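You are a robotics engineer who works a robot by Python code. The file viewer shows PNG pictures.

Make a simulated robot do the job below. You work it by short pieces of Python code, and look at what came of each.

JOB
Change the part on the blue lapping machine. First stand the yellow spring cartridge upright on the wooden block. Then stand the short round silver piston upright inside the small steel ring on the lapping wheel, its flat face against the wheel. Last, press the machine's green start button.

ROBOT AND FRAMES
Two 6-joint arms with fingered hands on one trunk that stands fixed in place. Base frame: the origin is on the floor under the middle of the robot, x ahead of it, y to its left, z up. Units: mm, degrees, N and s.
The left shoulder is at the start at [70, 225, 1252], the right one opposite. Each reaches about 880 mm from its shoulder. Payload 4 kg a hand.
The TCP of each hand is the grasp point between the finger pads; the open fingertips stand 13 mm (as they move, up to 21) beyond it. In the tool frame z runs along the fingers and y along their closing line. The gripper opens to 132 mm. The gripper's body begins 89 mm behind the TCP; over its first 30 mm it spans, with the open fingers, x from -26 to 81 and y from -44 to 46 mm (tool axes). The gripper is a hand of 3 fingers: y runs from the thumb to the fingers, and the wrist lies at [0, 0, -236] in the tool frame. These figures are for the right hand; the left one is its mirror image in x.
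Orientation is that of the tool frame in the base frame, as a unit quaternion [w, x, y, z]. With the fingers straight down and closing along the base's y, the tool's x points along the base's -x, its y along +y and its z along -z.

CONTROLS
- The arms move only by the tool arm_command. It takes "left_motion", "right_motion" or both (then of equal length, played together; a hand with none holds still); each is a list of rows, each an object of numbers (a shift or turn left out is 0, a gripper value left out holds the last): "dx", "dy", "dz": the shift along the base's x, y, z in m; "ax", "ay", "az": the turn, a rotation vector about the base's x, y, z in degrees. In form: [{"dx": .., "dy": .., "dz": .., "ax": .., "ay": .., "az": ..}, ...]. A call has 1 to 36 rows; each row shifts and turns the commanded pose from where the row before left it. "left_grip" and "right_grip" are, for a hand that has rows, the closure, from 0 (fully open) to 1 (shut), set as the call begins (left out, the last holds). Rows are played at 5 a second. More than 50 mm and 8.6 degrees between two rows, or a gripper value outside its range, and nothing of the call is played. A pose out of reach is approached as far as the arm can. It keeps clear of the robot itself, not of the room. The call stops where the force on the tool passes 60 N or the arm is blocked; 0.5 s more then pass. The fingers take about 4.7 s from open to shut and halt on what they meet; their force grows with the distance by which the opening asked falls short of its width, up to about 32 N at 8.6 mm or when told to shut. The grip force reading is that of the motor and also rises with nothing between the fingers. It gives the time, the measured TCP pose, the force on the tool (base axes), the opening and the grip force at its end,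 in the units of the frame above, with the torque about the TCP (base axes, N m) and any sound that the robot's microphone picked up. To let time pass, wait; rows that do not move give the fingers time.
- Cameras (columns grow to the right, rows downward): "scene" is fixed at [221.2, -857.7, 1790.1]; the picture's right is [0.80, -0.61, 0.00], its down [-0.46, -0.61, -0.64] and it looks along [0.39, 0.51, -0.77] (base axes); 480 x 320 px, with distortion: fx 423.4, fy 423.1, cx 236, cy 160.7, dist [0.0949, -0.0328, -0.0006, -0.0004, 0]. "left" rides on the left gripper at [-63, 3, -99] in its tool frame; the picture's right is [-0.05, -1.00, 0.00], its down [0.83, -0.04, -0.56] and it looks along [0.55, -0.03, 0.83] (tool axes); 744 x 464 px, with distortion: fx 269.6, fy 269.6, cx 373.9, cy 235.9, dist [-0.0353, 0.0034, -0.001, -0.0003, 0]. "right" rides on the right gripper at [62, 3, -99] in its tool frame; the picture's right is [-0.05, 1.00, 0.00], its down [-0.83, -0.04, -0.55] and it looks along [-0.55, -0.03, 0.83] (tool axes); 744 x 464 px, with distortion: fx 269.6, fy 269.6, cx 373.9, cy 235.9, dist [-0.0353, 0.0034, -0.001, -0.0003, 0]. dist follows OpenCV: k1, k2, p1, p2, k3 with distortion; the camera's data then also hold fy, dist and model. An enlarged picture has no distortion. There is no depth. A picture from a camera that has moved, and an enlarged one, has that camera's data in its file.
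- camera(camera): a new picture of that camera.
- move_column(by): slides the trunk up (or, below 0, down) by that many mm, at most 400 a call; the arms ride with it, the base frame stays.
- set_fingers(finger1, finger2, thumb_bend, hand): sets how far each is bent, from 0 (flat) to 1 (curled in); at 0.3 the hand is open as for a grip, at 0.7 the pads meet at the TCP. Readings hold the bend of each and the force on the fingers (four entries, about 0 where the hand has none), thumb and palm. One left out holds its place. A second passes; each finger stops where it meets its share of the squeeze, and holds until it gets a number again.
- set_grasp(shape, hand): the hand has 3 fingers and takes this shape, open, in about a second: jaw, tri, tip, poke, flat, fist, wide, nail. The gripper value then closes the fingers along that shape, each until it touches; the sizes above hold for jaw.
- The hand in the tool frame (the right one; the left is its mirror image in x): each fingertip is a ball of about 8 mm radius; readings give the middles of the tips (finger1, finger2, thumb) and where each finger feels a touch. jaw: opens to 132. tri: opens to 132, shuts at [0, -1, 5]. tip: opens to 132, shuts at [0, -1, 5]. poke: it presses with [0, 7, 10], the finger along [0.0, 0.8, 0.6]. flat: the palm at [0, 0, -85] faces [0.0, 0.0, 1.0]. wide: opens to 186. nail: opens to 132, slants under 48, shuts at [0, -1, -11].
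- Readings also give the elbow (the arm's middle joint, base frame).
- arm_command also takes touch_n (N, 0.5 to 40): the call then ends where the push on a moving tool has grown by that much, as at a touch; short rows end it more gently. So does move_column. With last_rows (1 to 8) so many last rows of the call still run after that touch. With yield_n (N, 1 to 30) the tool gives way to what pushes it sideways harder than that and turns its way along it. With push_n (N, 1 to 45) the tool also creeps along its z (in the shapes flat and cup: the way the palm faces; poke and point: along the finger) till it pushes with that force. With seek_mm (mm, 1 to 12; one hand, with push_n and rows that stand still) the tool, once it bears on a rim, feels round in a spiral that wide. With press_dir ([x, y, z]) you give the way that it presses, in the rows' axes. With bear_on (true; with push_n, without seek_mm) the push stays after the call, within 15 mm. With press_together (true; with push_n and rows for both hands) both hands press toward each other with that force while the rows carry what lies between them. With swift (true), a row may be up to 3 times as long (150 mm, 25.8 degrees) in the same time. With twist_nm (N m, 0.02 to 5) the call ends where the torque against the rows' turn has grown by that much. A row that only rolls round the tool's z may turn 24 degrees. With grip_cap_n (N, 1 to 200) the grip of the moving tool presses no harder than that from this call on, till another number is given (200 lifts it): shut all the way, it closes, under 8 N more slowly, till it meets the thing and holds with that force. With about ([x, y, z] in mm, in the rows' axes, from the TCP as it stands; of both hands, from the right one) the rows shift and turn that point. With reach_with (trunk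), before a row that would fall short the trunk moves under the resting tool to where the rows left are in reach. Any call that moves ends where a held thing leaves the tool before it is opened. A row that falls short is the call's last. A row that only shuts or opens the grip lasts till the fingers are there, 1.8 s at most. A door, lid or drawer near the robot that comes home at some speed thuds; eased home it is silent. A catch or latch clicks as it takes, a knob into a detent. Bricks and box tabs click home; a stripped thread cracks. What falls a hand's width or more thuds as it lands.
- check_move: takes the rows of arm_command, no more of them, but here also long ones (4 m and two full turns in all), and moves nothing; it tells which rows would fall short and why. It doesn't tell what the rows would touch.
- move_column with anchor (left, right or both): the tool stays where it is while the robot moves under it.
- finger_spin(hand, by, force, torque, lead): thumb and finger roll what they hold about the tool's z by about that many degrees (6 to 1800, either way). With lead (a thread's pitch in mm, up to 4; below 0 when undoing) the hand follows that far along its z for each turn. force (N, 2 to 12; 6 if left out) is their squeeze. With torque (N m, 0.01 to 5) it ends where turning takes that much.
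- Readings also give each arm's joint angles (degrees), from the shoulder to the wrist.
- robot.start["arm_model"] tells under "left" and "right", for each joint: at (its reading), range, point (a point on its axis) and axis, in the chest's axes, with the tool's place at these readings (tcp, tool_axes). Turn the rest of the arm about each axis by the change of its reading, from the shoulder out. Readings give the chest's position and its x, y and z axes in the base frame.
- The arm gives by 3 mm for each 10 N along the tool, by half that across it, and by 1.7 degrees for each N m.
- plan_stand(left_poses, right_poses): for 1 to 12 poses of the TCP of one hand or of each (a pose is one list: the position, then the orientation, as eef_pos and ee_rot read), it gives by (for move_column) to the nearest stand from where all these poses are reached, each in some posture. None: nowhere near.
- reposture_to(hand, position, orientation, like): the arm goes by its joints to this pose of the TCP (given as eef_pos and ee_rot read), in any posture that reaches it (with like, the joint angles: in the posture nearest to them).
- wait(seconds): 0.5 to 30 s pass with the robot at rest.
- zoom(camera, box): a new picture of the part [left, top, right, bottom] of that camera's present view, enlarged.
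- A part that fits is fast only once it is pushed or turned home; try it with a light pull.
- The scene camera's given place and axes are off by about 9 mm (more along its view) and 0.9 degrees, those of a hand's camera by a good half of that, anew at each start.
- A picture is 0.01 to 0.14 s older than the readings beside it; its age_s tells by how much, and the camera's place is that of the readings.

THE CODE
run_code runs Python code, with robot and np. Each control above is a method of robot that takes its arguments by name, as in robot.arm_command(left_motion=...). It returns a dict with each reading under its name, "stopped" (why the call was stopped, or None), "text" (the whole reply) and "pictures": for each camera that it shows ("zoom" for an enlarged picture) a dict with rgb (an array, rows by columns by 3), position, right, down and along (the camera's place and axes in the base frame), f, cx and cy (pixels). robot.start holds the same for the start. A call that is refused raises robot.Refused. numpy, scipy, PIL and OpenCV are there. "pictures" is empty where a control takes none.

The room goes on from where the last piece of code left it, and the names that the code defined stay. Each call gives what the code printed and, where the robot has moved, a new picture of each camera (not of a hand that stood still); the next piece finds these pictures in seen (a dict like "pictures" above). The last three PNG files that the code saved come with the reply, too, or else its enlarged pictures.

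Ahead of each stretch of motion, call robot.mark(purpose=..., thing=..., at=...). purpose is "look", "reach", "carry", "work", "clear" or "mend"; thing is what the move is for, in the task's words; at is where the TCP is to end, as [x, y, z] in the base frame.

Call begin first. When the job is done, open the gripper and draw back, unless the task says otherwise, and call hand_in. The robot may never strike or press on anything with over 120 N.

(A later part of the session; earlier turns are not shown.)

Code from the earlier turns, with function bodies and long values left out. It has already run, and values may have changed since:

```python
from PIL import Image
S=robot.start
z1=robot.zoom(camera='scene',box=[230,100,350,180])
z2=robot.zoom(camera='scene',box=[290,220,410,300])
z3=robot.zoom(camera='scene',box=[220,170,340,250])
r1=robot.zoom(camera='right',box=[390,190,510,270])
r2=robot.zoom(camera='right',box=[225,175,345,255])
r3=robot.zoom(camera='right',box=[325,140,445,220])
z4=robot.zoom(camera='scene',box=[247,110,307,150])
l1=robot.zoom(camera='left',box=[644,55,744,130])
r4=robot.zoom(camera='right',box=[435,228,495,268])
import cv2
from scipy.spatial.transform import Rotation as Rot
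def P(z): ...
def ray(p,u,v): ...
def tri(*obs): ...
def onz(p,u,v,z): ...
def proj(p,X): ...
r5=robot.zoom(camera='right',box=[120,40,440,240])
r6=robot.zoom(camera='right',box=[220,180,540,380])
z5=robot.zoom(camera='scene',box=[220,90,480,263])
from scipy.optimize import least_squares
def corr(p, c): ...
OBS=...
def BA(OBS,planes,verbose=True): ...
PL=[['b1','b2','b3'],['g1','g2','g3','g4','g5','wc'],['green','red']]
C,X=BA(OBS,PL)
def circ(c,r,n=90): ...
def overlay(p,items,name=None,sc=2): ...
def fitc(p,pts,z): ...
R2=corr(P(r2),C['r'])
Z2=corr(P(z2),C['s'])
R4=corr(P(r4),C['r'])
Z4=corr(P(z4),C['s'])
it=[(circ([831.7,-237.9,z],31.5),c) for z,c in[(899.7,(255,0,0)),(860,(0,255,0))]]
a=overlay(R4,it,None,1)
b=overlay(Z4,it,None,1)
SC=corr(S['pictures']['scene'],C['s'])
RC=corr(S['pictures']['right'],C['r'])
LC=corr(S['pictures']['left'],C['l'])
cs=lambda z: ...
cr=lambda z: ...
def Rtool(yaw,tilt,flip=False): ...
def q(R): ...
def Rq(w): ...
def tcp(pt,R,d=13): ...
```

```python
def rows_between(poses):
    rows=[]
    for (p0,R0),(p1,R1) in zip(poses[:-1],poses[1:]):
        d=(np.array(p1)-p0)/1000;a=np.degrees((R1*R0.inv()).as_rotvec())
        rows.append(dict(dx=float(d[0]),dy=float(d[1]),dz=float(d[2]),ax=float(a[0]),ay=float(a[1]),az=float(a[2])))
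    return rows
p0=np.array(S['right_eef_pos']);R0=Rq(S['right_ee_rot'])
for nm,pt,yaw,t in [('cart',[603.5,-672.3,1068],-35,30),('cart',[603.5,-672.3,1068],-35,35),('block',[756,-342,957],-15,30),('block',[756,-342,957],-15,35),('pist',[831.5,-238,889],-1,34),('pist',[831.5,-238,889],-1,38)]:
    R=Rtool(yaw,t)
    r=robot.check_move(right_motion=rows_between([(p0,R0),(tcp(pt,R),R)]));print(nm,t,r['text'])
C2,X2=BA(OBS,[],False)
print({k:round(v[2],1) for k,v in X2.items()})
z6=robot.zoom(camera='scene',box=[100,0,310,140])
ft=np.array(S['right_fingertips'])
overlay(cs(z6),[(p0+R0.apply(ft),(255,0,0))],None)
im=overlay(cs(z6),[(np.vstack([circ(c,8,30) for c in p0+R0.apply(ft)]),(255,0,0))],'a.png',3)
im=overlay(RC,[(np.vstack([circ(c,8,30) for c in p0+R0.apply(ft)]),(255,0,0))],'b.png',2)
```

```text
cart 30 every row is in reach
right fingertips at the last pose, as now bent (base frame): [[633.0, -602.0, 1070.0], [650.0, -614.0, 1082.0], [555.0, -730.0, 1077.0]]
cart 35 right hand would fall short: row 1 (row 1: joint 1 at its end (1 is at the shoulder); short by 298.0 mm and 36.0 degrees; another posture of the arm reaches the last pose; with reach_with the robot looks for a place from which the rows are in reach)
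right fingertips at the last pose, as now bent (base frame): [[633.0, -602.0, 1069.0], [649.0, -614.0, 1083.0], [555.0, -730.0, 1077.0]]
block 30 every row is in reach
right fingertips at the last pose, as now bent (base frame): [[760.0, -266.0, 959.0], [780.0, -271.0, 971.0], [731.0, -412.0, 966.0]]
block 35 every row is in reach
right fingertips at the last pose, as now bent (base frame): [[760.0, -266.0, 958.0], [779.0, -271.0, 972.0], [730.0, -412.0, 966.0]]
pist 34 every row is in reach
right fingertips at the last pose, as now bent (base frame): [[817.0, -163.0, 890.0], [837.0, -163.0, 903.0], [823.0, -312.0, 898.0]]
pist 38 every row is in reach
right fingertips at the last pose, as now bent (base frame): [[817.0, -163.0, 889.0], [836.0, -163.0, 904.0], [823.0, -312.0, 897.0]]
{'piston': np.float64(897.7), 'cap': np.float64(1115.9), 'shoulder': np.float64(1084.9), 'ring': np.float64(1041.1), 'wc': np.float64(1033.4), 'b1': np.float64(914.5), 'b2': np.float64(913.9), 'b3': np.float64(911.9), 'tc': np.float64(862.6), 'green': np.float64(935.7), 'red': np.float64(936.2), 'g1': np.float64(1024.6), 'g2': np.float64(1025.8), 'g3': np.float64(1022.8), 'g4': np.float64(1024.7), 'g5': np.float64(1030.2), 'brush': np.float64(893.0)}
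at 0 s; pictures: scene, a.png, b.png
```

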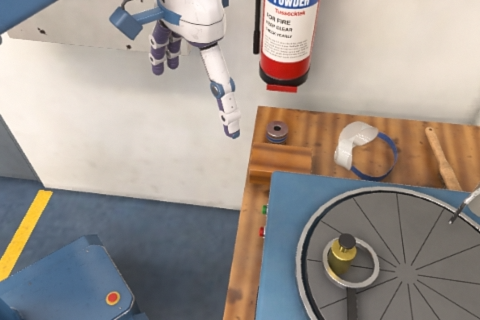

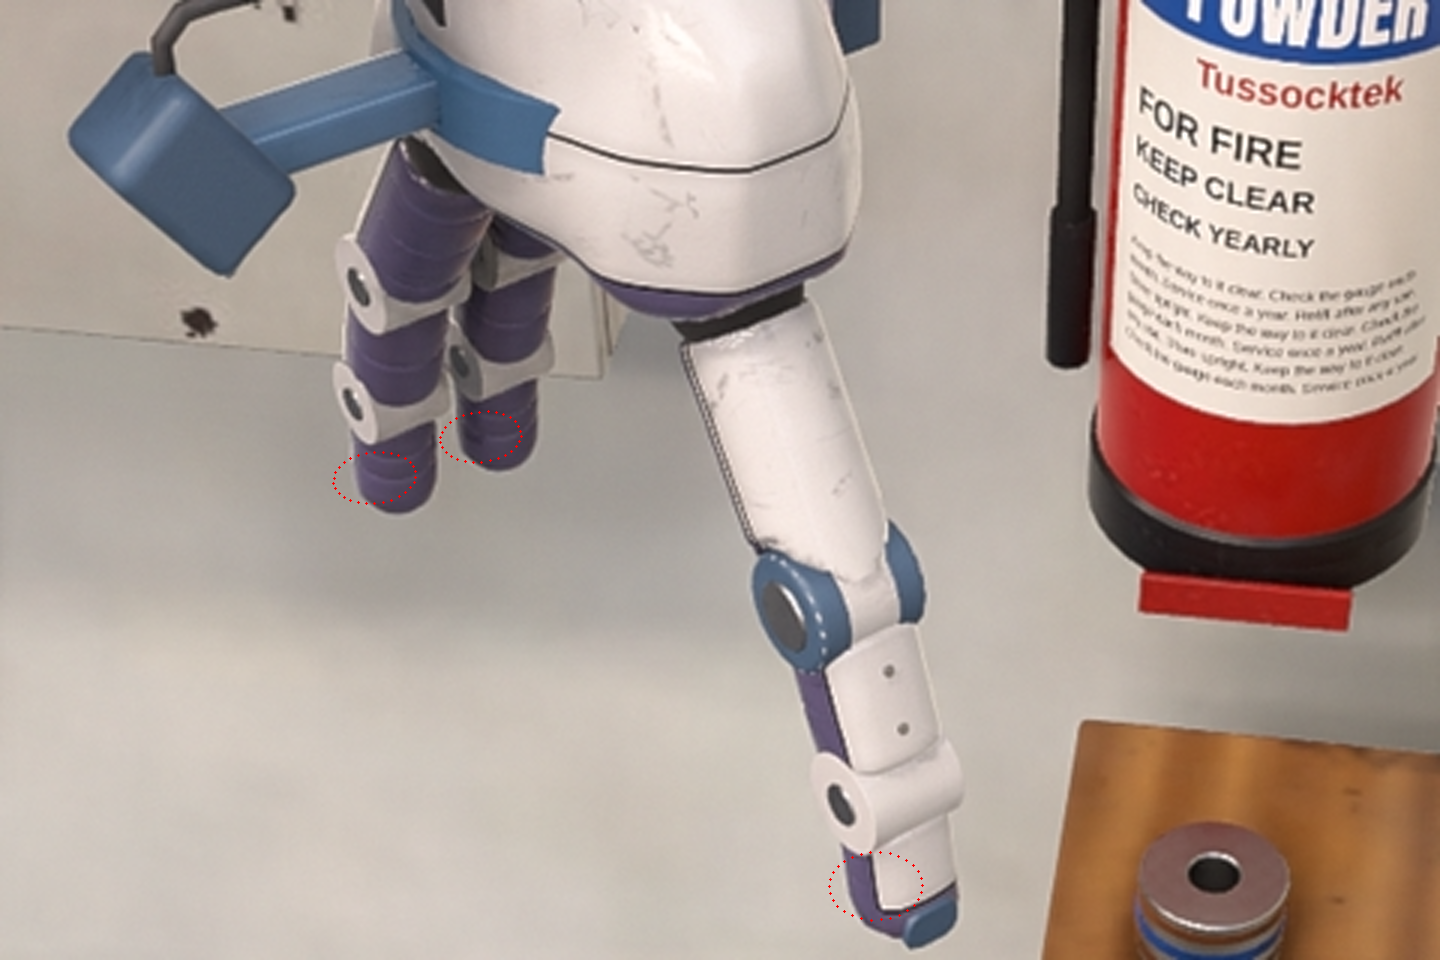

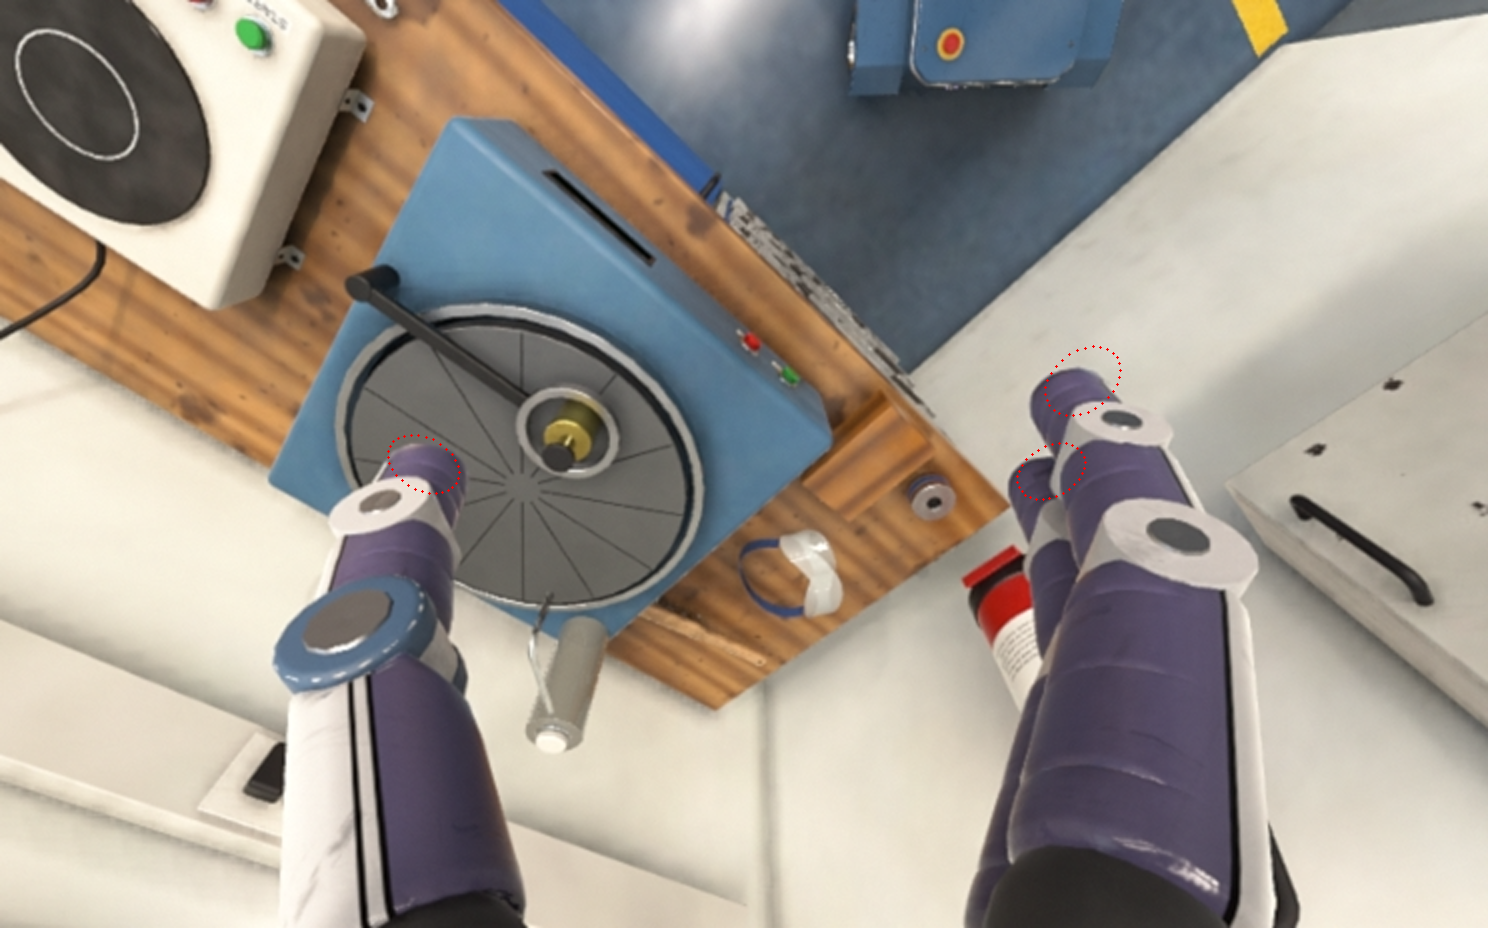

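```python
AM=S['arm_model']['right']
def fk(qd):
    Rm=Rot.identity();t=np.zeros(3);pts=[]
    for i in range(7):
        pts.append(Rm.apply(AM['point'][i])+t)
        if i==2: continue
        ax=np.array(AM['axis'][i]);ax/=np.linalg.norm(ax);pt=np.array(AM['point'][i])
        r=Rot.from_rotvec(ax*np.radians(qd[i]-AM['at'][i]))
        t=t+Rm.apply(pt-r.apply(pt));Rm=Rm*r
    return Rm.apply(AM['tcp'])+t,Rm*Rot.from_matrix(np.array(AM['tool_axes']).T),np.array(pts)
pm,Rm_,_=fk(AM['at']);Rc=R0*Rm_.inv();tc=p0-Rc.apply(pm);print(tc,np.degrees(Rc.as_rotvec()))
def ik(p,R,q0,dz=0):
    idx=[0,1,3,4,5,6]
    def f(x):
        qq=np.zeros(7);qq[idx]=x;a,b,_=fk(qq)
        return np.r_[Rc.apply(a)+tc+[0,0,dz]-p,200*((Rc*b)*R.inv()).as_rotvec()]
    s=least_squares(f,np.array(q0)[idx]);qq=np.zeros(7);qq[idx]=s.x
    return qq,np.linalg.norm(s.fun),Rc.apply(fk(qq)[2][3])+tc+[0,0,dz]
for dz in (0,-140):
  for nm,pt,yaw,t in [('cart',[603.5,-672.3,1068],-35,30),('cartup',[603.5,-672.3,1160],-35,30),('block',[756,-342,957],-15,30),('pist',[831.5,-238,889],-1,30),('pist',[831.5,-238,889],-1,33),('pist',[831.5,-238,889],-1,36),('pistup',[780,-260,1080],-1,33)]:
    R=Rtool(yaw,t);print(dz,nm,t,*ik(tcp(pt,R),R,AM['at'],dz))
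for t in (28,30,32):
    R=Rtool(-1,t);print(t,robot.check_move(right_motion=rows_between([(p0,R0),(tcp([831.5,-238,889],R),R)]))['text'])
KN=[('s',P(z6),131.7,157.7,p0+R0.apply([12,74,5])),('s',P(z6),165.4,143.7,p0+R0.apply([-12,74,5])),('s',P(z6),298.5,294.5,p0+R0.apply([0,-75,4])),
    ('r',S['pictures']['right'],536.5,202.5,p0+R0.apply([12,74,5])),('r',S['pictures']['right'],212.5,240,p0+R0.apply([0,-75,4]))]
def BA(OBS,planes,KN,verbose=True):
    names=list(OBS);X0=np.array([tri(*[o[1:4] for o in OBS[n]])[0] for n in names])
    def un(x): return dict(s=x[:6],r=x[6:12],l=x[12:18]),dict(zip(names,x[18:].reshape(-1,3)))
    def res(x):
        C,X=un(x);r=[]
        for n in names:
            for o in OBS[n]:
                p=corr(o[1],C[o[0]]);sig=max(1.0,p['f']/1000)*(o[4] if len(o)>4 else 1)
                r+=list((proj(p,X[n])[0]-o[2:4])/sig)
        for o in KN:
            p=corr(o[1],C[o[0]]);sig=1.0*p['f']/np.linalg.norm(o[4]-p['position'])
            r+=list((proj(p,o[4])[0]-o[2:4])/sig)
        r+=list(C['s']/[.55,.55,.55,5,5,8])+list(C['r']/[.33,.33,.33,3,3,4])+list(C['l']/[.33,.33,.33,3,3,4])
        for pl in planes:
            z=np.array([X[n][2] for n in pl]);r+=list((z-z.mean())/0.3)
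        return np.array(r)
    s=least_squares(res,np.r_[np.zeros(18),X0.ravel()],loss='soft_l1',f_scale=2,max_nfev=25)
    C,X=un(s.x);cov=np.linalg.inv(s.jac.T@s.jac);sd=np.sqrt(np.diag(cov))
    if verbose:
        for k in C: print(k,np.round(C[k],2).tolist())
        for i,n in enumerate(names): print(n,X[n],sd[18+3*i:21+3*i],[ (proj(corr(o[1],C[o[0]]),X[n])[0]-o[2:4]).round(1).tolist() for o in OBS[n]])
        print([(proj(corr(o[1],C[o[0]]),o[4])[0]-o[2:4]).round(1).tolist() for o in KN])
    return C,X
OBS.pop('wc');OBS.pop('ring');PL[1].remove('wc')
C,X=BA(OBS,PL,KN)
```

```text
[  48.3   -1.1 1249.5] [-0.   2.1  0. ]
0 cart 30 [147.9  56.2   0.   71.6 -62.7 -40.4 -62.8] 2.3713377526968146e-13 [ 217.9 -493.8 1383.3]
0 cartup 30 [155.   52.    0.   66.7 -56.7 -50.8 -68.9] 1.4304440218126666e-09 [ 208.7 -480.2 1414.3]
0 block 30 [119.3  10.8   0.   72.1 -25.  -17.1 -63.8] 3.057882240146585e-13 [ 388.  -286.2 1372.6]
0 pist 30 [ 94.9   0.9   0.   34.5  -0.2 -29.4 -89.8] 5.380769681892554e-13 [ 418.4 -231.2 1240.9]
0 pist 33 [ 97.5   1.    0.   41.5  -0.3 -22.  -89.7] 2.072160616359826e-13 [ 418.4 -231.3 1255.6]
0 pist 36 [ 99.2   1.    0.   46.8  -0.5 -15.4 -89.5] 5.104382604351798e-13 [ 418.1 -231.4 1265.3]
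0 pistup 33 [131.2   4.1   0.   72.4  -2.5 -24.7 -90.9] 2.598558308255396e-13 [ 360.  -248.8 1433.5]
-140 cart 30 [156.2  48.7   0.   61.8 -51.6 -56.  -73. ] 4.60607064680271e-13 [ 211.5 -468.1 1289.8]
-140 cartup 30 [153.   41.3   0.   45.1 -39.7 -68.  -82.6] 2.1367611893303198e-11 [ 235.  -438.8 1309. ]
-140 block 30 [134.3  10.8   0.   72.7 -19.4 -31.3 -70.8] 4.326687679864798e-13 [ 345.9 -286.5 1304.3]
-140 pist 30 [113.5   1.    0.   46.2  -0.6 -36.3 -89.6] 8.564541858983024e-13 [ 404.  -231.6 1204.9]
-140 pist 33 [115.9   1.    0.   52.1  -0.8 -29.7 -89.5] 1.3503978053291286e-13 [ 399.9 -231.7 1217.3]
-140 pist 36 [117.6   1.    0.   57.2  -1.  -23.4 -89.3] 3.8363438466944526e-13 [ 396.4 -231.8 1226.6]
-140 pistup 33 [140.    3.7   0.   62.1  -2.2 -43.8 -91.1] 2.441906565374186e-12 [ 328.4 -246.5 1332.4]
28 right hand would fall short: row 1 (row 1: the arm is stretched; short by 23.0 mm and 1.0 degrees; the last pose is in reach with the trunk moved by -100.0 mm; with reach_with the robot looks for a place from which the rows are in reach)
right fingertips at the last pose, as now bent (base frame): [[817.0, -163.0, 892.0], [838.0, -163.0, 903.0], [824.0, -312.0, 898.0]]
30 right hand would fall short: row 1 (row 1: the arm is stretched; short by 11.0 mm and 0.0 degrees; the last pose is in reach with the trunk moved by -50.0 mm; with reach_with the robot looks for a place from which the rows are in reach)
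right fingertips at the last pose, as now bent (base frame): [[817.0, -163.0, 891.0], [838.0, -163.0, 903.0], [824.0, -312.0, 898.0]]
32 every row is in reach
right fingertips at the last pose, as now bent (base frame): [[817.0, -163.0, 890.0], [837.0, -163.0, 903.0], [824.0, -312.0, 898.0]]
s [-0.6, -0.35, -0.38, -3.85, -6.91, 1.05]
r [-0.21, 0.33, 0.23, -0.73, -4.73, -2.95]
l [-0.06, -0.18, -0.02, -0.51, 0.18, 1.98]
piston [ 828.4 -237.1  897. ] [ 7.5  5.3 10.1] [[-0.8, 1.3], [0.2, 0.9]]
cap [ 600.3 -672.2 1116. ] [2.4 2.4 3.4] [[-0.6, 0.7], [0.0, 0.5]]
shoulder [ 600.2 -672.4 1084.8] [2.5 2.5 3.7] [[-0.2, 0.2], [0.0, 0.2]]
b1 [ 729.7 -252.4  914.2] [4.9 4.1 7.6] [[0.8, -0.0], [0.2, -0.4]]
b2 [ 843.5 -363.2  914.2] [6.2 3.5 7.6] [[-0.8, 0.5], [-0.2, 0.6]]
b3 [ 661.  -320.7  914.2] [4.2 3.4 7.6] [[-0.9, 0.8], [0.0, 0.7]]
tc [ 867.8 -100.8  860.3] [10.5  9.1 13.9] [[-0.1, 0.1], [0.0, 0.1]]
green [ 600.9 -447.6  937.6] [2.7 2.4 5. ] [[0.9, -0.9], [0.0, -0.3], [0.0, 0.2]]
red [ 558.6 -490.3  937.7] [2.6 2.4 5. ] [[1.4, -0.9], [-0.0, -1.2], [-0.1, -0.2]]
g1 [ 559.3 -631.2 1025.1] [2.3 2.5 4.3] [[-0.1, -0.1], [-0.1, 0.0]]
g2 [ 641.8 -583.7 1025.1] [2.9 2.4 4.3] [[0.5, 0.6], [0.5, -0.1]]
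g3 [ 738.1 -583.9 1025.1] [3.7 2.7 4.3] [[-0.7, -0.2], [-0.6, 0.5]]
g4 [ 820.4 -632.2 1025.1] [4.4 3.1 4.3] [[-0.3, -0.5], [-0.5, 0.0]]
g5 [ 866.  -715.7 1025.1] [5.  3.7 4.3] [[0.8, -0.2], [0.5, -1.0]]
brush [1181.  -499.6  887.9] [10.9  4.4  9.4] [[-0.1, 0.2], [0.1, 0.2]]
[[-0.7, -0.0], [0.5, -0.6], [-0.1, -0.4], [-0.5, -1.5], [0.1, 0.1]]
at 0 s; pictures: scene
```

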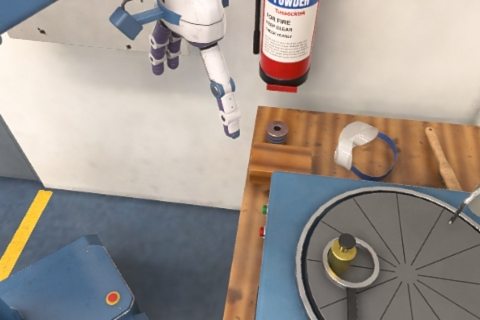

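```python
from scipy.interpolate import CubicSpline,PchipInterpolator
from scipy.spatial.transform import Slerp
last=S
def show(r):
    global last
    last=r
    R=Rq(r['right_ee_rot']);z=R.apply([0,0,1]);y=R.apply([0,1,0])
    print('t',r['time_s'],'stopped',r['stopped'],'pos',r['right_eef_pos'],'tilt %.1f yaw %.1f yz %.1f'%(np.degrees(np.arccos(-z[2])),np.degrees(np.arctan2(-y[0],y[1])),np.degrees(np.arcsin(y[2]))))
    for k in ('force','torque','opening','grip_force','finger forces','fingertips','joint angles'): print('  ',k,r['right_'+k])
    for l in r['text'].split('\n'):
        if not l.startswith(('left_','right_eef','right_ee_rot','right_force','right_torque','right_opening','right_grip_force','right_finger','right_joint','right_elbow','right_shape','right_bend','time_s','chest axes')): print('  >',l)
def cur(): return np.array(last['right_eef_pos'],float),Rq(last['right_ee_rot'])
def path(wps,step=35,astep=6,nmin=2):
    poses=[cur()]+list(wps)
    Pp=np.array([p for p,_ in poses],float);Rs=Rot.concatenate([R for _,R in poses])
    seg=[max(np.linalg.norm(Pp[i+1]-Pp[i])/step,np.degrees((Rs[i+1]*Rs[i].inv()).magnitude())/astep,1e-3) for i in range(len(Pp)-1)]
    s=np.r_[0,np.cumsum(seg)];f=PchipInterpolator(s,Pp);sl=Slerp(s,Rs)
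    u=np.linspace(0,s[-1],400);pp=f(u);rr=sl(u)
    c=np.r_[0,np.cumsum(np.maximum(np.linalg.norm(np.diff(pp,axis=0),axis=1)/step,np.degrees((rr[1:]*rr[:-1].inv()).magnitude())/astep)+1e-9)]
    n=max(nmin,int(np.ceil(c[-1]))+2)
    w=np.minimum(1,np.minimum(np.arange(1,n+1),np.arange(n,0,-1))/3.);cc=np.r_[0,np.cumsum(w)]/w.sum()*c[-1]
    uu=np.clip(np.interp(cc,c,u),0,s[-1])
    return rows_between([(f(a),sl(a)) for a in uu])
Rg=Rtool(-35,30);G=tcp([600.3,-672.3,1066],Rg)
pre=G+[-37,26,85]
robot.mark(purpose='reach',thing='yellow spring cartridge',at=[float(v) for v in G])
show(robot.move_column(by=-120))
rows=path([(pre,Rg)])
ck=robot.check_move(right_motion=rows)['text'];print(ck)
if ck.startswith('every row'):
    show(robot.arm_command(right_motion=rows,right_grip=0.33))
```

```text
t 2.0 stopped None pos [421.2, -493.2, 1315.8] tilt 1.5 yaw 0.3 yz -0.3
   force [-0.5, 0.0, -0.5]
   torque [-0.01, 0.03, 0.0]
   opening 131.9
   grip_force 0.0
   finger forces [0.0, 0.0, 0.1, 0.1, 0.0, 0.0]
   fingertips [[11.9, 74.3, 5.3], [-11.7, 73.4, 5.3], [0.4, -75.0, 4.0]]
   joint angles [171.5, 29.6, 0.0, 52.1, -32.8, -114.6, -110.0]
  > trunk travel left (down, up): [-665.0, 175.0]
  > chest position: [21.6, -0.8, 1132.0]
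every row is in reach
right fingertips at the last pose, as now bent (base frame): [[595.0, -577.0, 1149.0], [612.0, -589.0, 1161.0], [517.0, -705.0, 1156.0]]
t 4.5 stopped None pos [559.7, -643.9, 1159.6] tilt 29.8 yaw -34.9 yz 0.1
   force [0.2, -0.1, -0.3]
   torque [0.01, 0.03, -0.01]
   opening 86.6
   grip_force 0.2
   finger forces [0.1, 0.0, 0.0, 0.0, 0.0, 0.0]
   fingertips [[11.1, 51.2, 6.1], [-12.4, 51.6, 6.3], [0.4, -54.0, 4.0]]
   joint angles [169.1, 48.9, 0.0, 68.8, -57.9, -64.2, -68.7]
  > right joints allow a turn about the tool's z of: [240.0, -100.0]
  > trunk travel left (down, up): [-665.0, 175.0]
  > chest position: [21.5, -1.1, 1132.0]
at 5 s; pictures: scene, right, left
```

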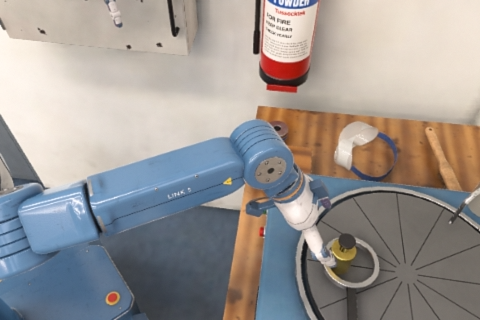

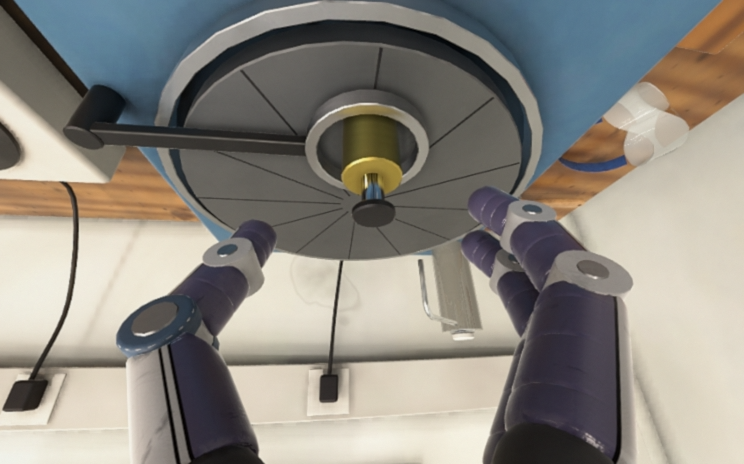

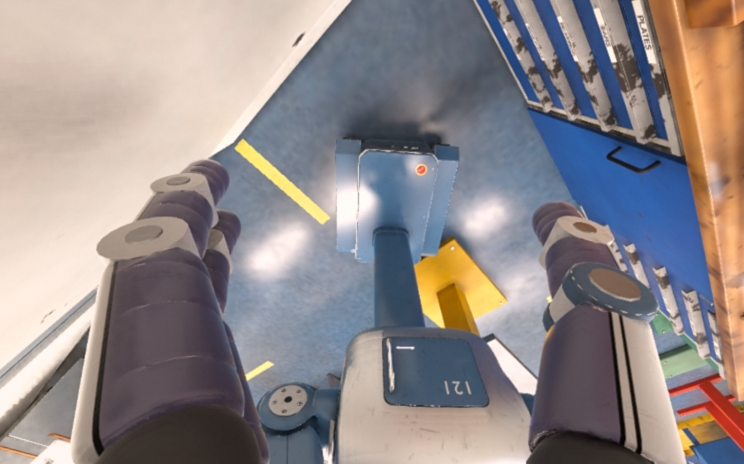

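```python
print(last['left_force'],last['left_eef_pos'],last['left_finger forces'])
V1=seen['right']
a1=robot.zoom(camera='right',box=[250,80,490,230])
a2=robot.zoom(camera='right',box=[170,20,550,257])
z7=robot.zoom(camera='scene',box=[280,210,400,290])
print(proj(cr(a1),X['cap']),proj(cr(a1),X['shoulder']),[proj(cr(a2),X[g]) for g in('g1','g2','g3','g4','g5')])
```

```text
[-0.1, -0.1, -0.2] [532.9, 108.2, 1217.4] [0.0, 0.1, 0.0, 0.0, 0.0, 0.0]
[[384.1 413. ]] [[378.7 302.8]] [array([[413.1,  63.9]]), array([[625., 156.]]), array([[675. , 281.2]]), array([[626.4, 372.2]]), array([[542. , 426.5]])]
at 5 s; pictures: 038_zoom.png, 039_zoom.png, 040_zoom.png
```

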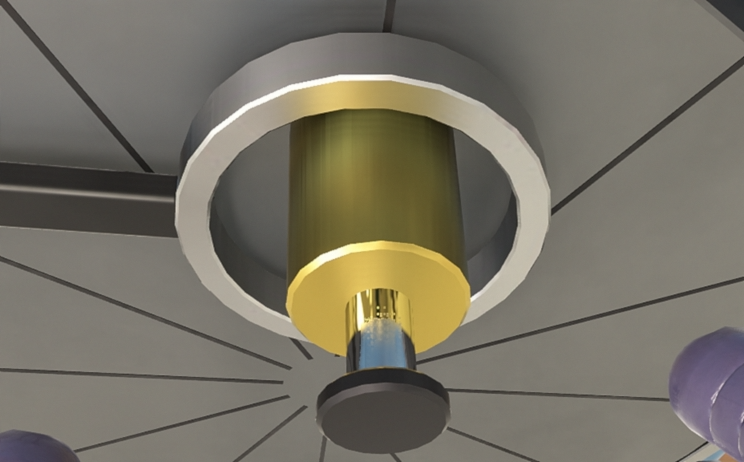

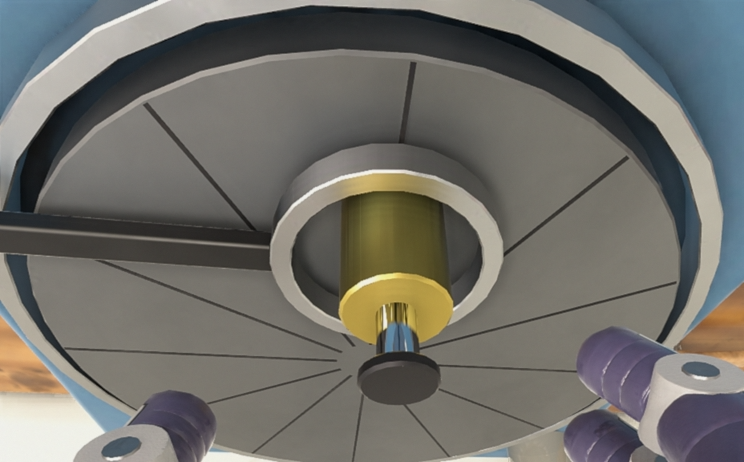

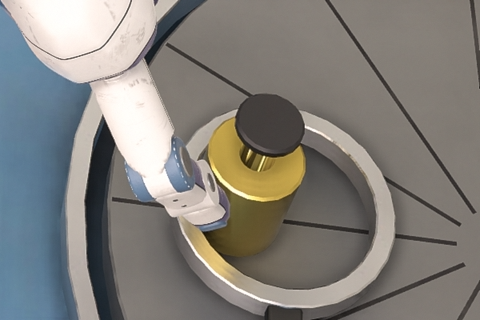

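```python
OBS['cap'].append(('r',P(a1),383.5,418,1.5))
OBS['shoulder'].append(('r',P(a1),378.5,308,2))
for g,(u,v) in dict(g1=(413.5,62),g2=(627,158),g3=(675,283.5),g5=(542,428)).items(): OBS[g].append(('r',P(a2),u,v))
C,X=BA(OBS,PL,KN)
for z in (1039,1041,1043):
    print(z,fitc(cr(r2),[(245,218),(350,136),(491,260),(390,349)],z)[0],fitc(cs(z2),[(152,155),(337,188),(255,251),(290,101)],z)[0],fitc(cr(a1),[(209,210),(365,108),(518,205),(287,309),(472,301)],z)[0])
G=tcp([*(X['cap'][:2]+X['shoulder'][:2])/2,X['g1'][2]+41],Rg,8);print(G)
```

```text
s [-0.54, -0.39, -0.32, -3.95, -6.76, 3.86]
r [-0.2, 0.34, 0.27, -0.8, -4.82, -3.02]
l [-0.11, -0.12, 0.09, 0.05, 0.92, 1.7]
piston [ 825.1 -238.8  901.7] [5.6 3.6 7.7] [[-0.8, 1.4], [0.2, 0.9]]
cap [ 598.6 -671.1 1118.3] [1.2 1.  1.1] [[-0.7, 0.7], [-0.2, 0.4], [0.2, -0.0]]
shoulder [ 598.3 -671.2 1087.8] [1.3 1.1 1.4] [[-0.3, -0.2], [-0.3, 0.4], [-0.1, -0.5]]
b1 [ 727.2 -253.9  918.5] [3.3 2.3 5. ] [[0.8, 0.0], [0.3, -0.3]]
b2 [ 840.1 -364.   918.5] [4.  1.8 5. ] [[-0.9, 0.4], [-0.2, 0.6]]
b3 [ 658.9 -321.7  918.5] [2.8 1.9 5. ] [[-0.9, 0.9], [0.0, 0.7]]
tc [ 863.9 -103.8  865.8] [ 8.2  6.8 11.2] [[-0.1, 0.2], [0.0, 0.1]]
green [ 599.4 -447.6  940.9] [1.8 1.1 2.9] [[1.0, -0.7], [0.3, -0.2], [0.1, 0.3]]
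red [ 557.3 -490.1  941. ] [1.7 1.1 2.9] [[1.5, -0.7], [-0.0, -1.2], [-0.1, -0.3]]
g1 [ 557.4 -629.8 1028.3] [1.1 1.  1.7] [[-1.1, -0.3], [0.6, -0.8], [-0.1, 0.6]]
g2 [ 640.  -583.1 1028.3] [1.5 0.9 1.7] [[0.9, 0.3], [0.3, 0.5], [-0.1, -0.4]]
g3 [ 735.5 -583.9 1028.3] [2.1 1.  1.7] [[-0.3, 0.1], [-1.2, 0.6], [0.4, -0.2]]
g4 [ 817.1 -631.3 1028.3] [2.4 1.4 1.7] [[-0.3, -0.5], [-0.6, 0.0]]
g5 [ 862.2 -714.4 1028.3] [2.8 1.6 1.7] [[0.8, -0.2], [0.3, -1.2], [0.2, 0.0]]
brush [1174.9 -499.7  892.4] [7.7 2.4 6.7] [[-0.0, 0.1], [0.1, 0.1]]
[[-1.0, -0.0], [0.4, -0.7], [0.6, 0.0], [-0.5, -1.4], [0.3, 0.5]]
1039 [ 617.4 -688.6   44.1] [ 617.2 -683.9   43.7] [ 619.8 -689.6   45. ]
1041 [ 616.4 -687.8   43.9] [ 616.2 -684.3   43.6] [ 618.1 -688.3   44.5]
1043 [ 615.3 -687.    43.8] [ 615.1 -684.8   43.5] [ 616.4 -687.    43.9]
[ 595.2 -668.9 1076.2]
at 5 s; pictures: none, as the robot has not moved
```

```python
robot.mark(purpose='reach',thing='yellow spring cartridge',at=[float(v) for v in G])
show(robot.arm_command(right_motion=path([(G,Rg)],step=20)))
if last['stopped'] is None:
    show(robot.arm_command(right_motion=[dict(dx=0)]*1,right_grip=1.0,grip_cap_n=25))
```

```text
t 7.0 stopped None pos [594.2, -667.5, 1075.4] tilt 30.0 yaw -34.8 yz 0.0
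   force [0.2, 1.3, 0.3]
   torque [0.03, -0.02, 0.01]
   opening 86.6
   grip_force 0.1
   finger forces [0.0, 0.0, 0.0, 0.0, 0.0, 0.0]
   fingertips [[11.1, 51.2, 6.1], [-12.4, 51.6, 6.3], [0.4, -54.0, 4.0]]
   joint angles [156.1, 50.7, 0.0, 64.7, -54.5, -53.4, -70.9]
  > right joints allow a turn about the tool's z of: [240.0, -90.0]
  > trunk travel left (down, up): [-665.0, 175.0]
  > chest position: [21.6, -1.0, 1132.0]
t 10.2 stopped None pos [594.1, -667.0, 1075.5] tilt 29.9 yaw -34.9 yz 0.2
   force [-0.7, 1.2, 0.1]
   torque [0.09, 0.0, 0.0]
   opening 38.0
   grip_force 24.8
   finger forces [11.9, 11.6, 0.1, 0.0, 22.0, 0.1]
   fingertips [[12.0, 17.1, 4.2], [-12.5, 17.0, 3.7], [-0.8, -35.7, 3.4]]
   joint angles [156.0, 50.7, 0.0, 64.7, -54.4, -53.4, -70.9]
  > right_mean force: [0.13, 0.33, -0.16]
  > right_touch: [[10.0, 11.4, 5.0], [-10.9, 12.4, 3.6], [-1.5, -29.9, 3.8]]
  > right joints allow a turn about the tool's z of: [240.0, -90.0]
  > trunk travel left (down, up): [-665.0, 175.0]
  > chest position: [21.6, -0.7, 1132.0]
at 10 s; pictures: scene, right
```

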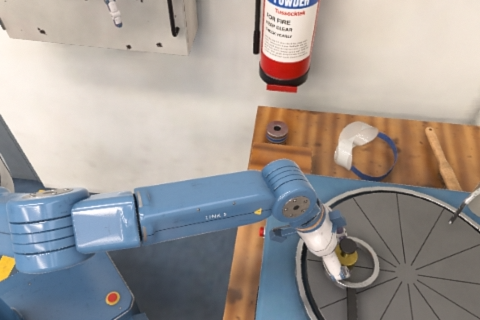

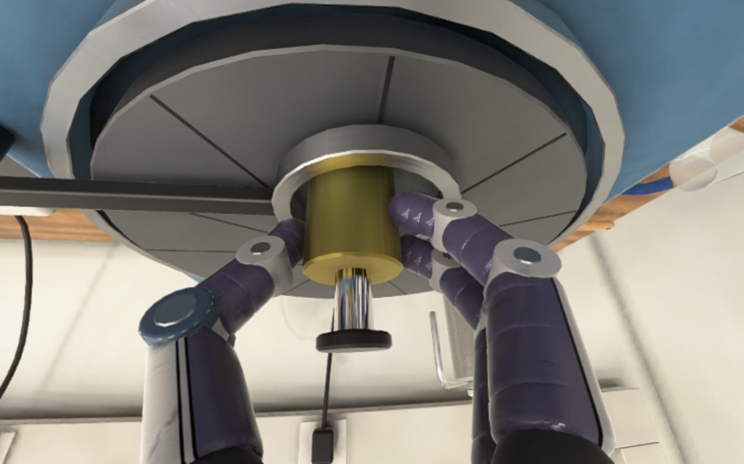

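```python
V2=seen['right'];Ggrip=cur()
b1=robot.zoom(camera='right',box=[170,115,560,358])
z8=robot.zoom(camera='scene',box=[290,220,410,300])
pc,Rc_=cur();c=pc+Rc_.apply([0,-7,4]);print(c)
it=[(circ([c[0],c[1],z],r),(0,255,255)) for z,r in((1087.8,22),(1028.3,22),(1118.3,15.4))]+[(circ([614.3,-685.8,1045],r),(255,0,0)) for r in (43.5,52.2)]
overlay(cr(b1),it,'a.png');overlay(cs(z8),it,'b.png',2)
```

```text
[ 591.7 -673.9 1072. ]
at 10 s; pictures: a.png, b.png
```

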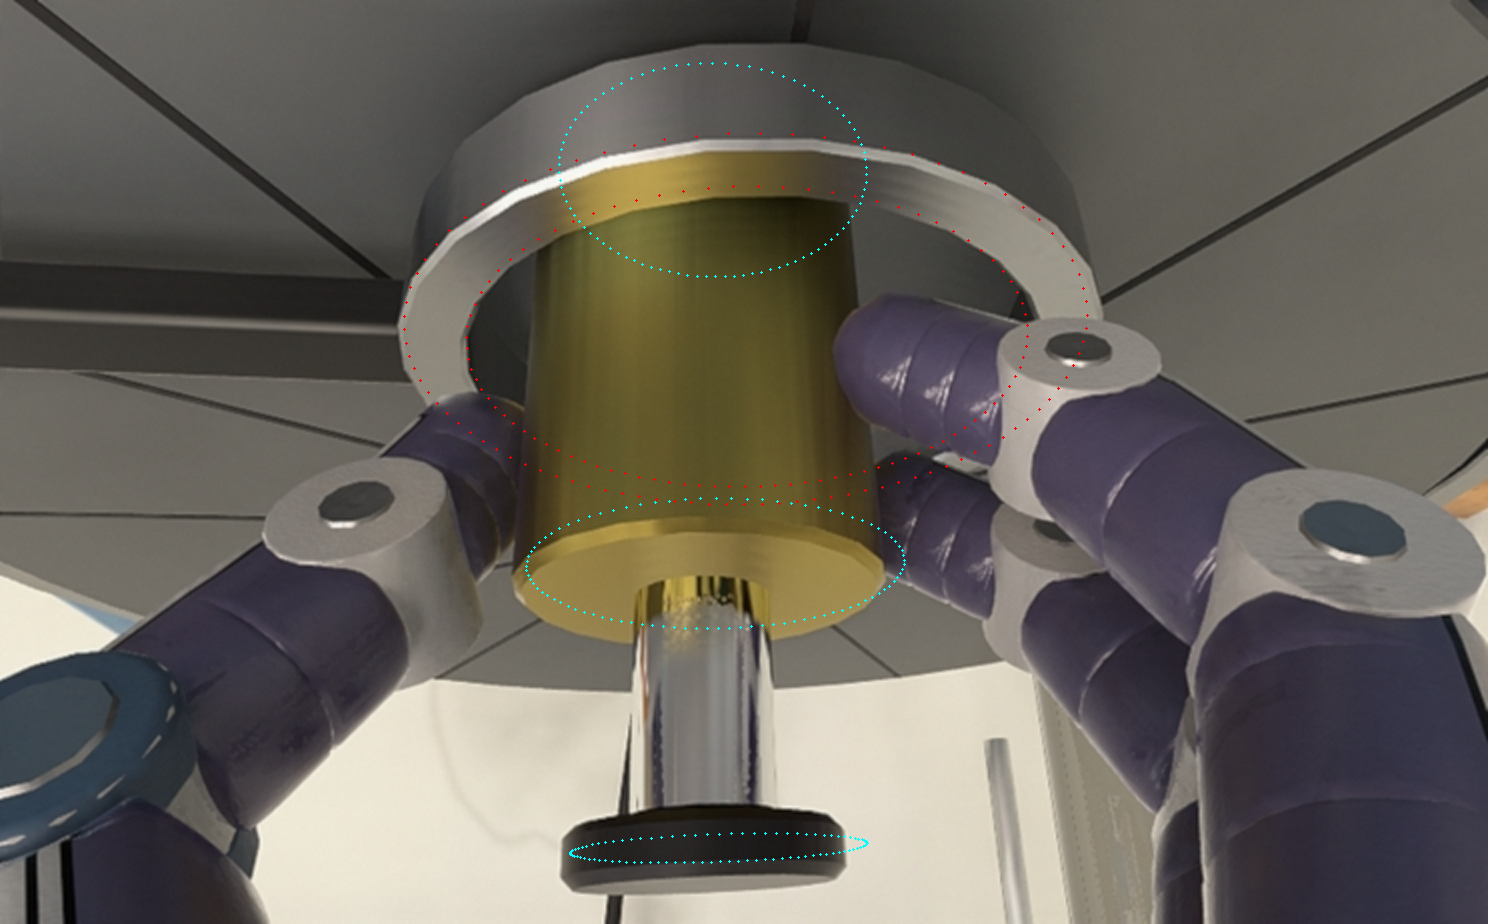

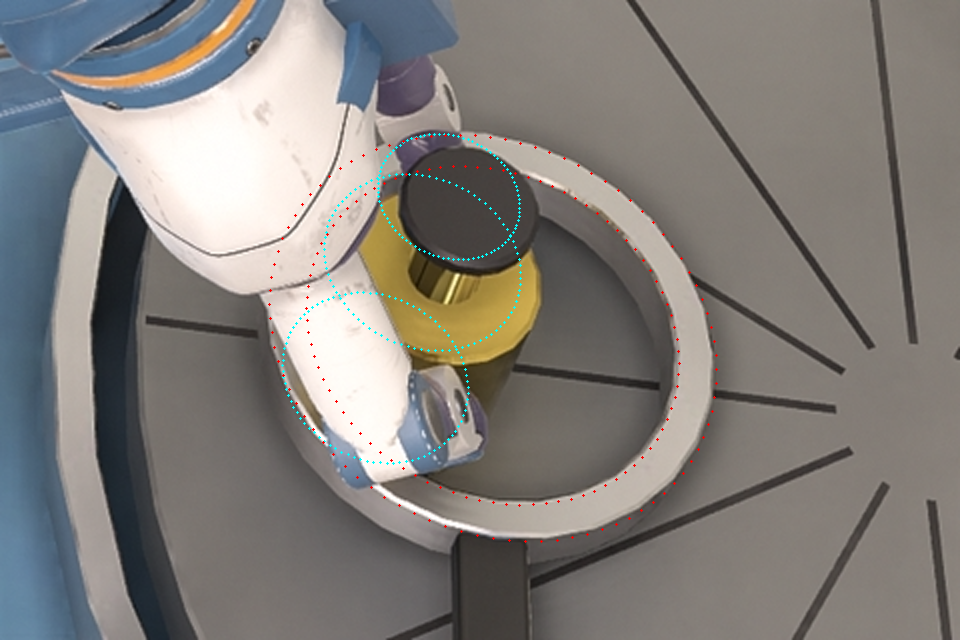

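```python
off=Ggrip[1].inv().apply(np.array([593,-679,1028.3])-Ggrip[0]);print(off)
Rb=Rot.from_euler('z',15,degrees=True)*Ggrip[1]
B=np.array([749.5,-342.9,918.5])-Rb.apply(off);print(B)
robot.mark(purpose='carry',thing='yellow spring cartridge',at=[float(v) for v in B])
p,R=cur()
Rz=lambda a:Rot.from_euler('z',a,degrees=True)
rows=path([(p+[0,0,18],R),(p+[0,0,38],R),(p+[18,40,56],Rz(2)*R),(np.array([700,-445,1118]),Rz(10)*R),(np.array([B[0]-4,B[1]-10,1060]),Rb),(B+[0,0,22],Rb)],step=30)
ck=robot.check_move(right_motion=rows)['text'];print(len(rows),ck)
if ck.startswith('every row'):
    show(robot.arm_command(right_motion=rows))
```

```text
[ 18.4 -10.6  43.8]
[ 747.5 -331.   965.7]
19 every row is in reach
right fingertips at the last pose, as now bent (base frame): [[745.0, -314.0, 979.0], [765.0, -320.0, 991.0], [737.0, -366.0, 986.0]]
t 15.0 stopped None pos [748.0, -331.7, 988.0] tilt 29.9 yaw -20.0 yz 0.1
   force [-1.1, -0.4, -2.8]
   torque [0.03, -0.01, -0.02]
   opening 36.6
   grip_force 25.4
   finger forces [10.1, 12.1, 0.0, 0.1, 22.0, 0.1]
   fingertips [[12.0, 17.1, 4.2], [-12.0, 16.8, 4.9], [0.7, -36.0, 3.6]]
   joint angles [133.7, 8.6, 0.0, 72.1, -22.5, -32.4, -61.8]
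  > right_touch: [[9.3, 11.0, 5.7], [-10.9, 11.7, 4.0], [-0.7, -31.0, 4.7]]
  > right joints allow a turn about the tool's z of: [230.0, -110.0]
  > trunk travel left (down, up): [-665.0, 175.0]
  > chest position: [23.3, 1.1, 1131.3]
at 15 s; pictures: scene, right
```

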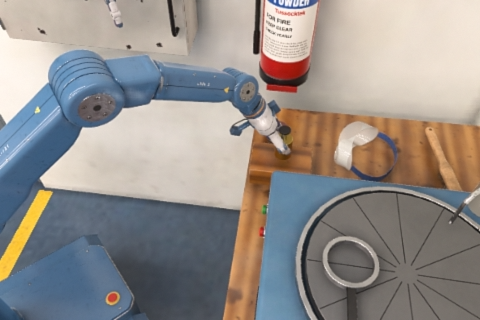

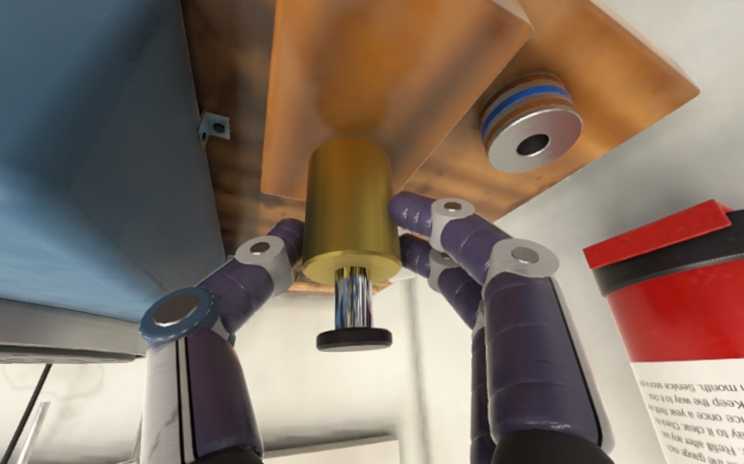

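```python
V3=seen['right']
c1=robot.zoom(camera='right',box=[450,20,690,180])
z9=robot.zoom(camera='scene',box=[230,100,350,180])
z10=robot.zoom(camera='scene',box=[305,232,395,292])
print([proj(corr(V3,C['r']),X[k]) for k in('b1','b2','tc','piston')],proj(cr(c1),X['piston']),proj(cr(c1),X['b1']))
```

```text
[array([[521.7,  31.1]]), array([[376.2, 214.6]]), array([[697.6,  97. ]]), array([[527.7, 147.6]])] [[236.8 372.9]] [[226.6  50.3]]
at 15 s; pictures: 049_zoom.png, 050_zoom.png, 051_zoom.png
```

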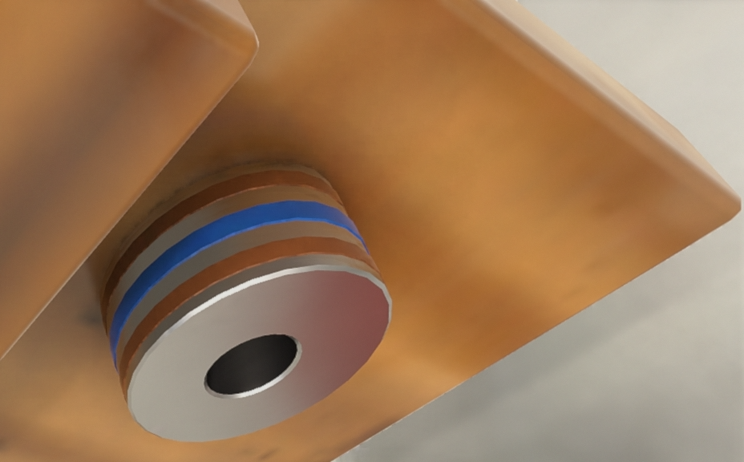

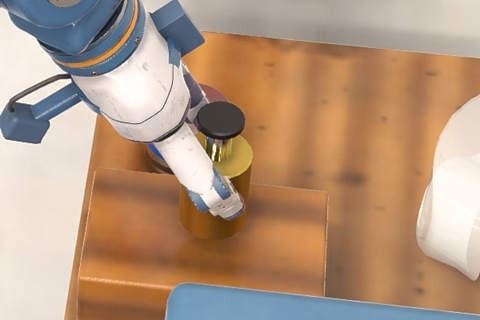

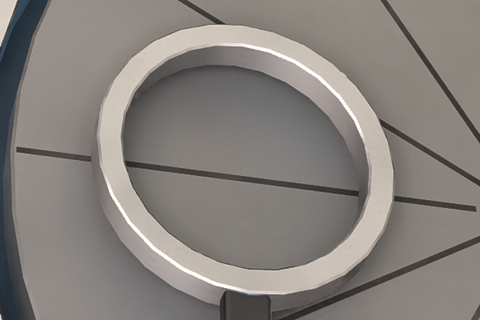

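```python
OBS['piston'].append(('r',P(c1),253.5,366.5))
OBS['b1'].append(('r',P(c1),259,46,2.5))
OBS['tc'].append(('r',V3,701,94,1.5))
OBS['g1'].append(('r',V2,391.5,57));OBS['g2'].append(('r',V2,566,134));OBS['g3'].append(('r',V2,571,218))
OBS['g0']=[('r',P(a2),145.5,103.5),('r',V2,151.5,96),('r',P(r5),340,298)];PL[1].append('g0')
OBS['cap2']=[('s',P(z8),234.5,103.5),('r',P(b1),352,440,2)]
OBS['cap3']=[('s',P(z9),221,118.5),('r',V3,354,348.5)]
C,X=BA(OBS,PL,KN)
print('b4',onz(corr(V3,C['r']),261,193,X['b1'][2]))
p,R=cur();print(R.inv().apply(X['cap3']-p),Ggrip[1].inv().apply(X['cap2']-Ggrip[0]))
```

```text
s [-0.29, -0.69, -0.1, -1.94, -4.48, 7.4]
r [-0.05, 0.73, 0.46, -2.17, -4.95, -5.33]
l [-0.22, -0.17, 0.19, -0.04, 1.75, 2.49]
piston [ 825.1 -232.6  900.1] [2.5 1.1 2. ] [[0.3, 1.1], [2.8, 0.3], [-0.2, 0.0]]
cap [ 595.2 -668.5 1120. ] [1.  0.9 1. ] [[-0.8, 1.7], [-0.9, -0.1], [1.1, 0.2]]
shoulder [ 594.8 -668.2 1090. ] [1.1 0.9 1.3] [[-0.7, 0.3], [-0.9, 0.4], [0.9, -0.4]]
b1 [ 725.5 -248.9  919.8] [2.3 1.4 3.2] [[0.6, -0.7], [1.6, 0.3], [-1.3, -0.6]]
b2 [ 837.4 -360.1  919.8] [2.9 1.5 3.2] [[-0.4, 0.4], [-0.0, 0.3]]
b3 [ 656.7 -317.7  919.8] [2.  1.5 3.2] [[-1.0, 1.4], [0.1, 0.9]]
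tc [865.2 -95.5 862.8] [3.1 3.  3.6] [[0.4, 0.3], [0.7, -0.7], [-0.3, 0.8]]
green [ 596.3 -444.3  943.8] [1.3 1.  2.4] [[0.5, -0.3], [0.2, 0.1], [0.1, 0.3]]
red [ 554.3 -486.7  943.9] [1.3 1.  2.4] [[0.9, -0.1], [0.1, -0.7], [-0.1, -0.2]]
g1 [ 554.3 -627.  1031.5] [0.8 0.8 1.2] [[-1.1, 0.2], [-0.8, 0.2], [1.0, -0.4], [-0.7, 0.5]]
g2 [ 636.  -580.2 1031.6] [1.1 0.8 1.2] [[0.4, 0.4], [-0.6, 0.5], [2.0, -1.2], [-2.4, 0.6]]
g3 [ 731.1 -581.6 1031.5] [1.4 0.9 1.2] [[0.1, 0.3], [-2.2, 0.8], [0.1, 0.6], [0.8, -5.2]]
g4 [ 811.6 -627.9 1031.4] [1.8 1.3 1.2] [[-0.4, -0.9], [-0.9, -0.0]]
g5 [ 855.7 -709.9 1031.5] [1.9 1.2 1.2] [[0.4, -0.8], [0.1, -1.2], [-0.1, 0.3]]
brush [1168.  -495.6  895.1] [6.6 2.  5.7] [[0.0, -0.2], [-0.1, -0.2]]
g0 [ 507.3 -708.  1031.4] [0.8 1.1 1.1] [[0.8, 0.1], [-0.9, 0.1], [-0.0, -0.2]]
cap2 [ 589.9 -675.8 1121.6] [1.1 1.  0.9] [[0.1, -1.1], [-0.6, -0.3]]
cap3 [ 746.2 -341.1 1034.1] [1.4 1.  0.9] [[-0.0, -0.2], [-0.0, -0.0]]
[[-0.8, 0.2], [0.8, -0.6], [1.5, -0.5], [-3.2, -0.2], [3.5, 1.9]]
b4 [ 769.  -429.1  919.8]
[-24.3  -9.3 -39.2] [-24.4  -9.5 -39.2]
at 15 s; pictures: none, as the robot has not moved
```

```python
p,R=cur()
robot.mark(purpose='carry',thing='yellow spring cartridge',at=[float(p[0]),float(p[1]),963.5])
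rows=[dict(dz=-d/1000) for d in [4,5,5,3,2]+[1.2]*10]
show(robot.arm_command(right_motion=rows,touch_n=3))
```

```text
t 17.8 stopped stopped in row 11 (right hand): the force on the tool changed by as much as was asked; the commanded pose now lies on the row's line, as far along as the tool got pos [746.5, -332.8, 966.6] tilt 30.0 yaw -19.9 yz 0.1
   force [-0.8, 1.4, -1.4]
   torque [0.05, 0.01, -0.01]
   opening 37.6
   grip_force 25.0
   finger forces [11.0, 12.0, 0.1, 0.1, 22.3, 0.1]
   fingertips [[11.4, 14.6, 4.2], [-11.9, 16.5, 4.5], [0.1, -37.1, 3.9]]
   joint angles [131.9, 8.7, 0.0, 73.3, -23.9, -29.6, -60.1]
  > right_touch: [[8.2, 10.1, 5.7], [-11.1, 11.4, 4.1], [-0.9, -30.8, 4.6]]
  > right joints allow a turn about the tool's z of: [230.0, -110.0]
  > trunk travel left (down, up): [-665.0, 175.0]
  > chest position: [23.0, 1.4, 1131.3]
  > stopped in row 11 (right hand): the force on the tool changed by as much as was asked; the commanded pose now lies on the row's line, as far along as the tool got
at 18 s; pictures: scene, right
```

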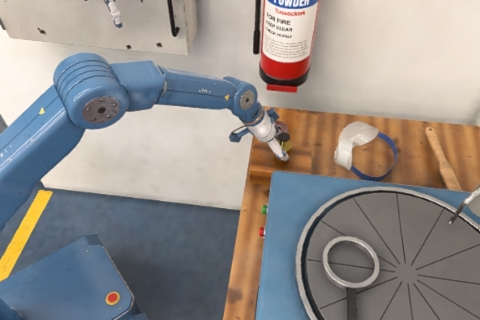

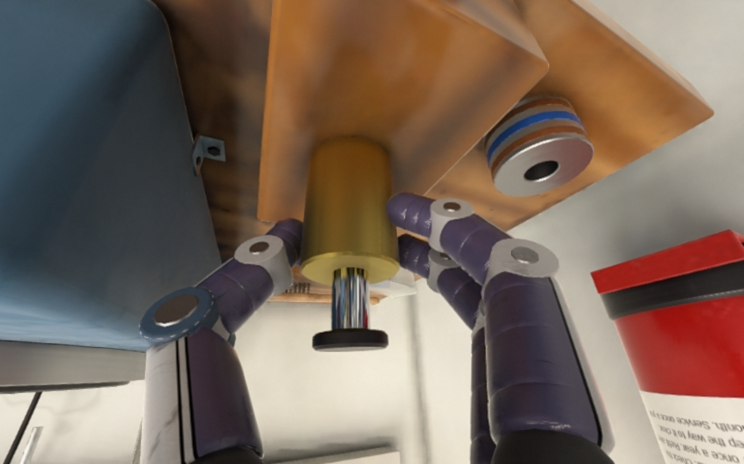

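```python
V4=seen['right'];Bset=cur()
d1=robot.zoom(camera='right',box=[270,100,430,200])
d2=robot.zoom(camera='right',box=[450,50,690,210])
z11=robot.zoom(camera='scene',box=[240,115,330,175])
```

```text
at 18 s; pictures: 054_zoom.png, 055_zoom.png, 056_zoom.png
```

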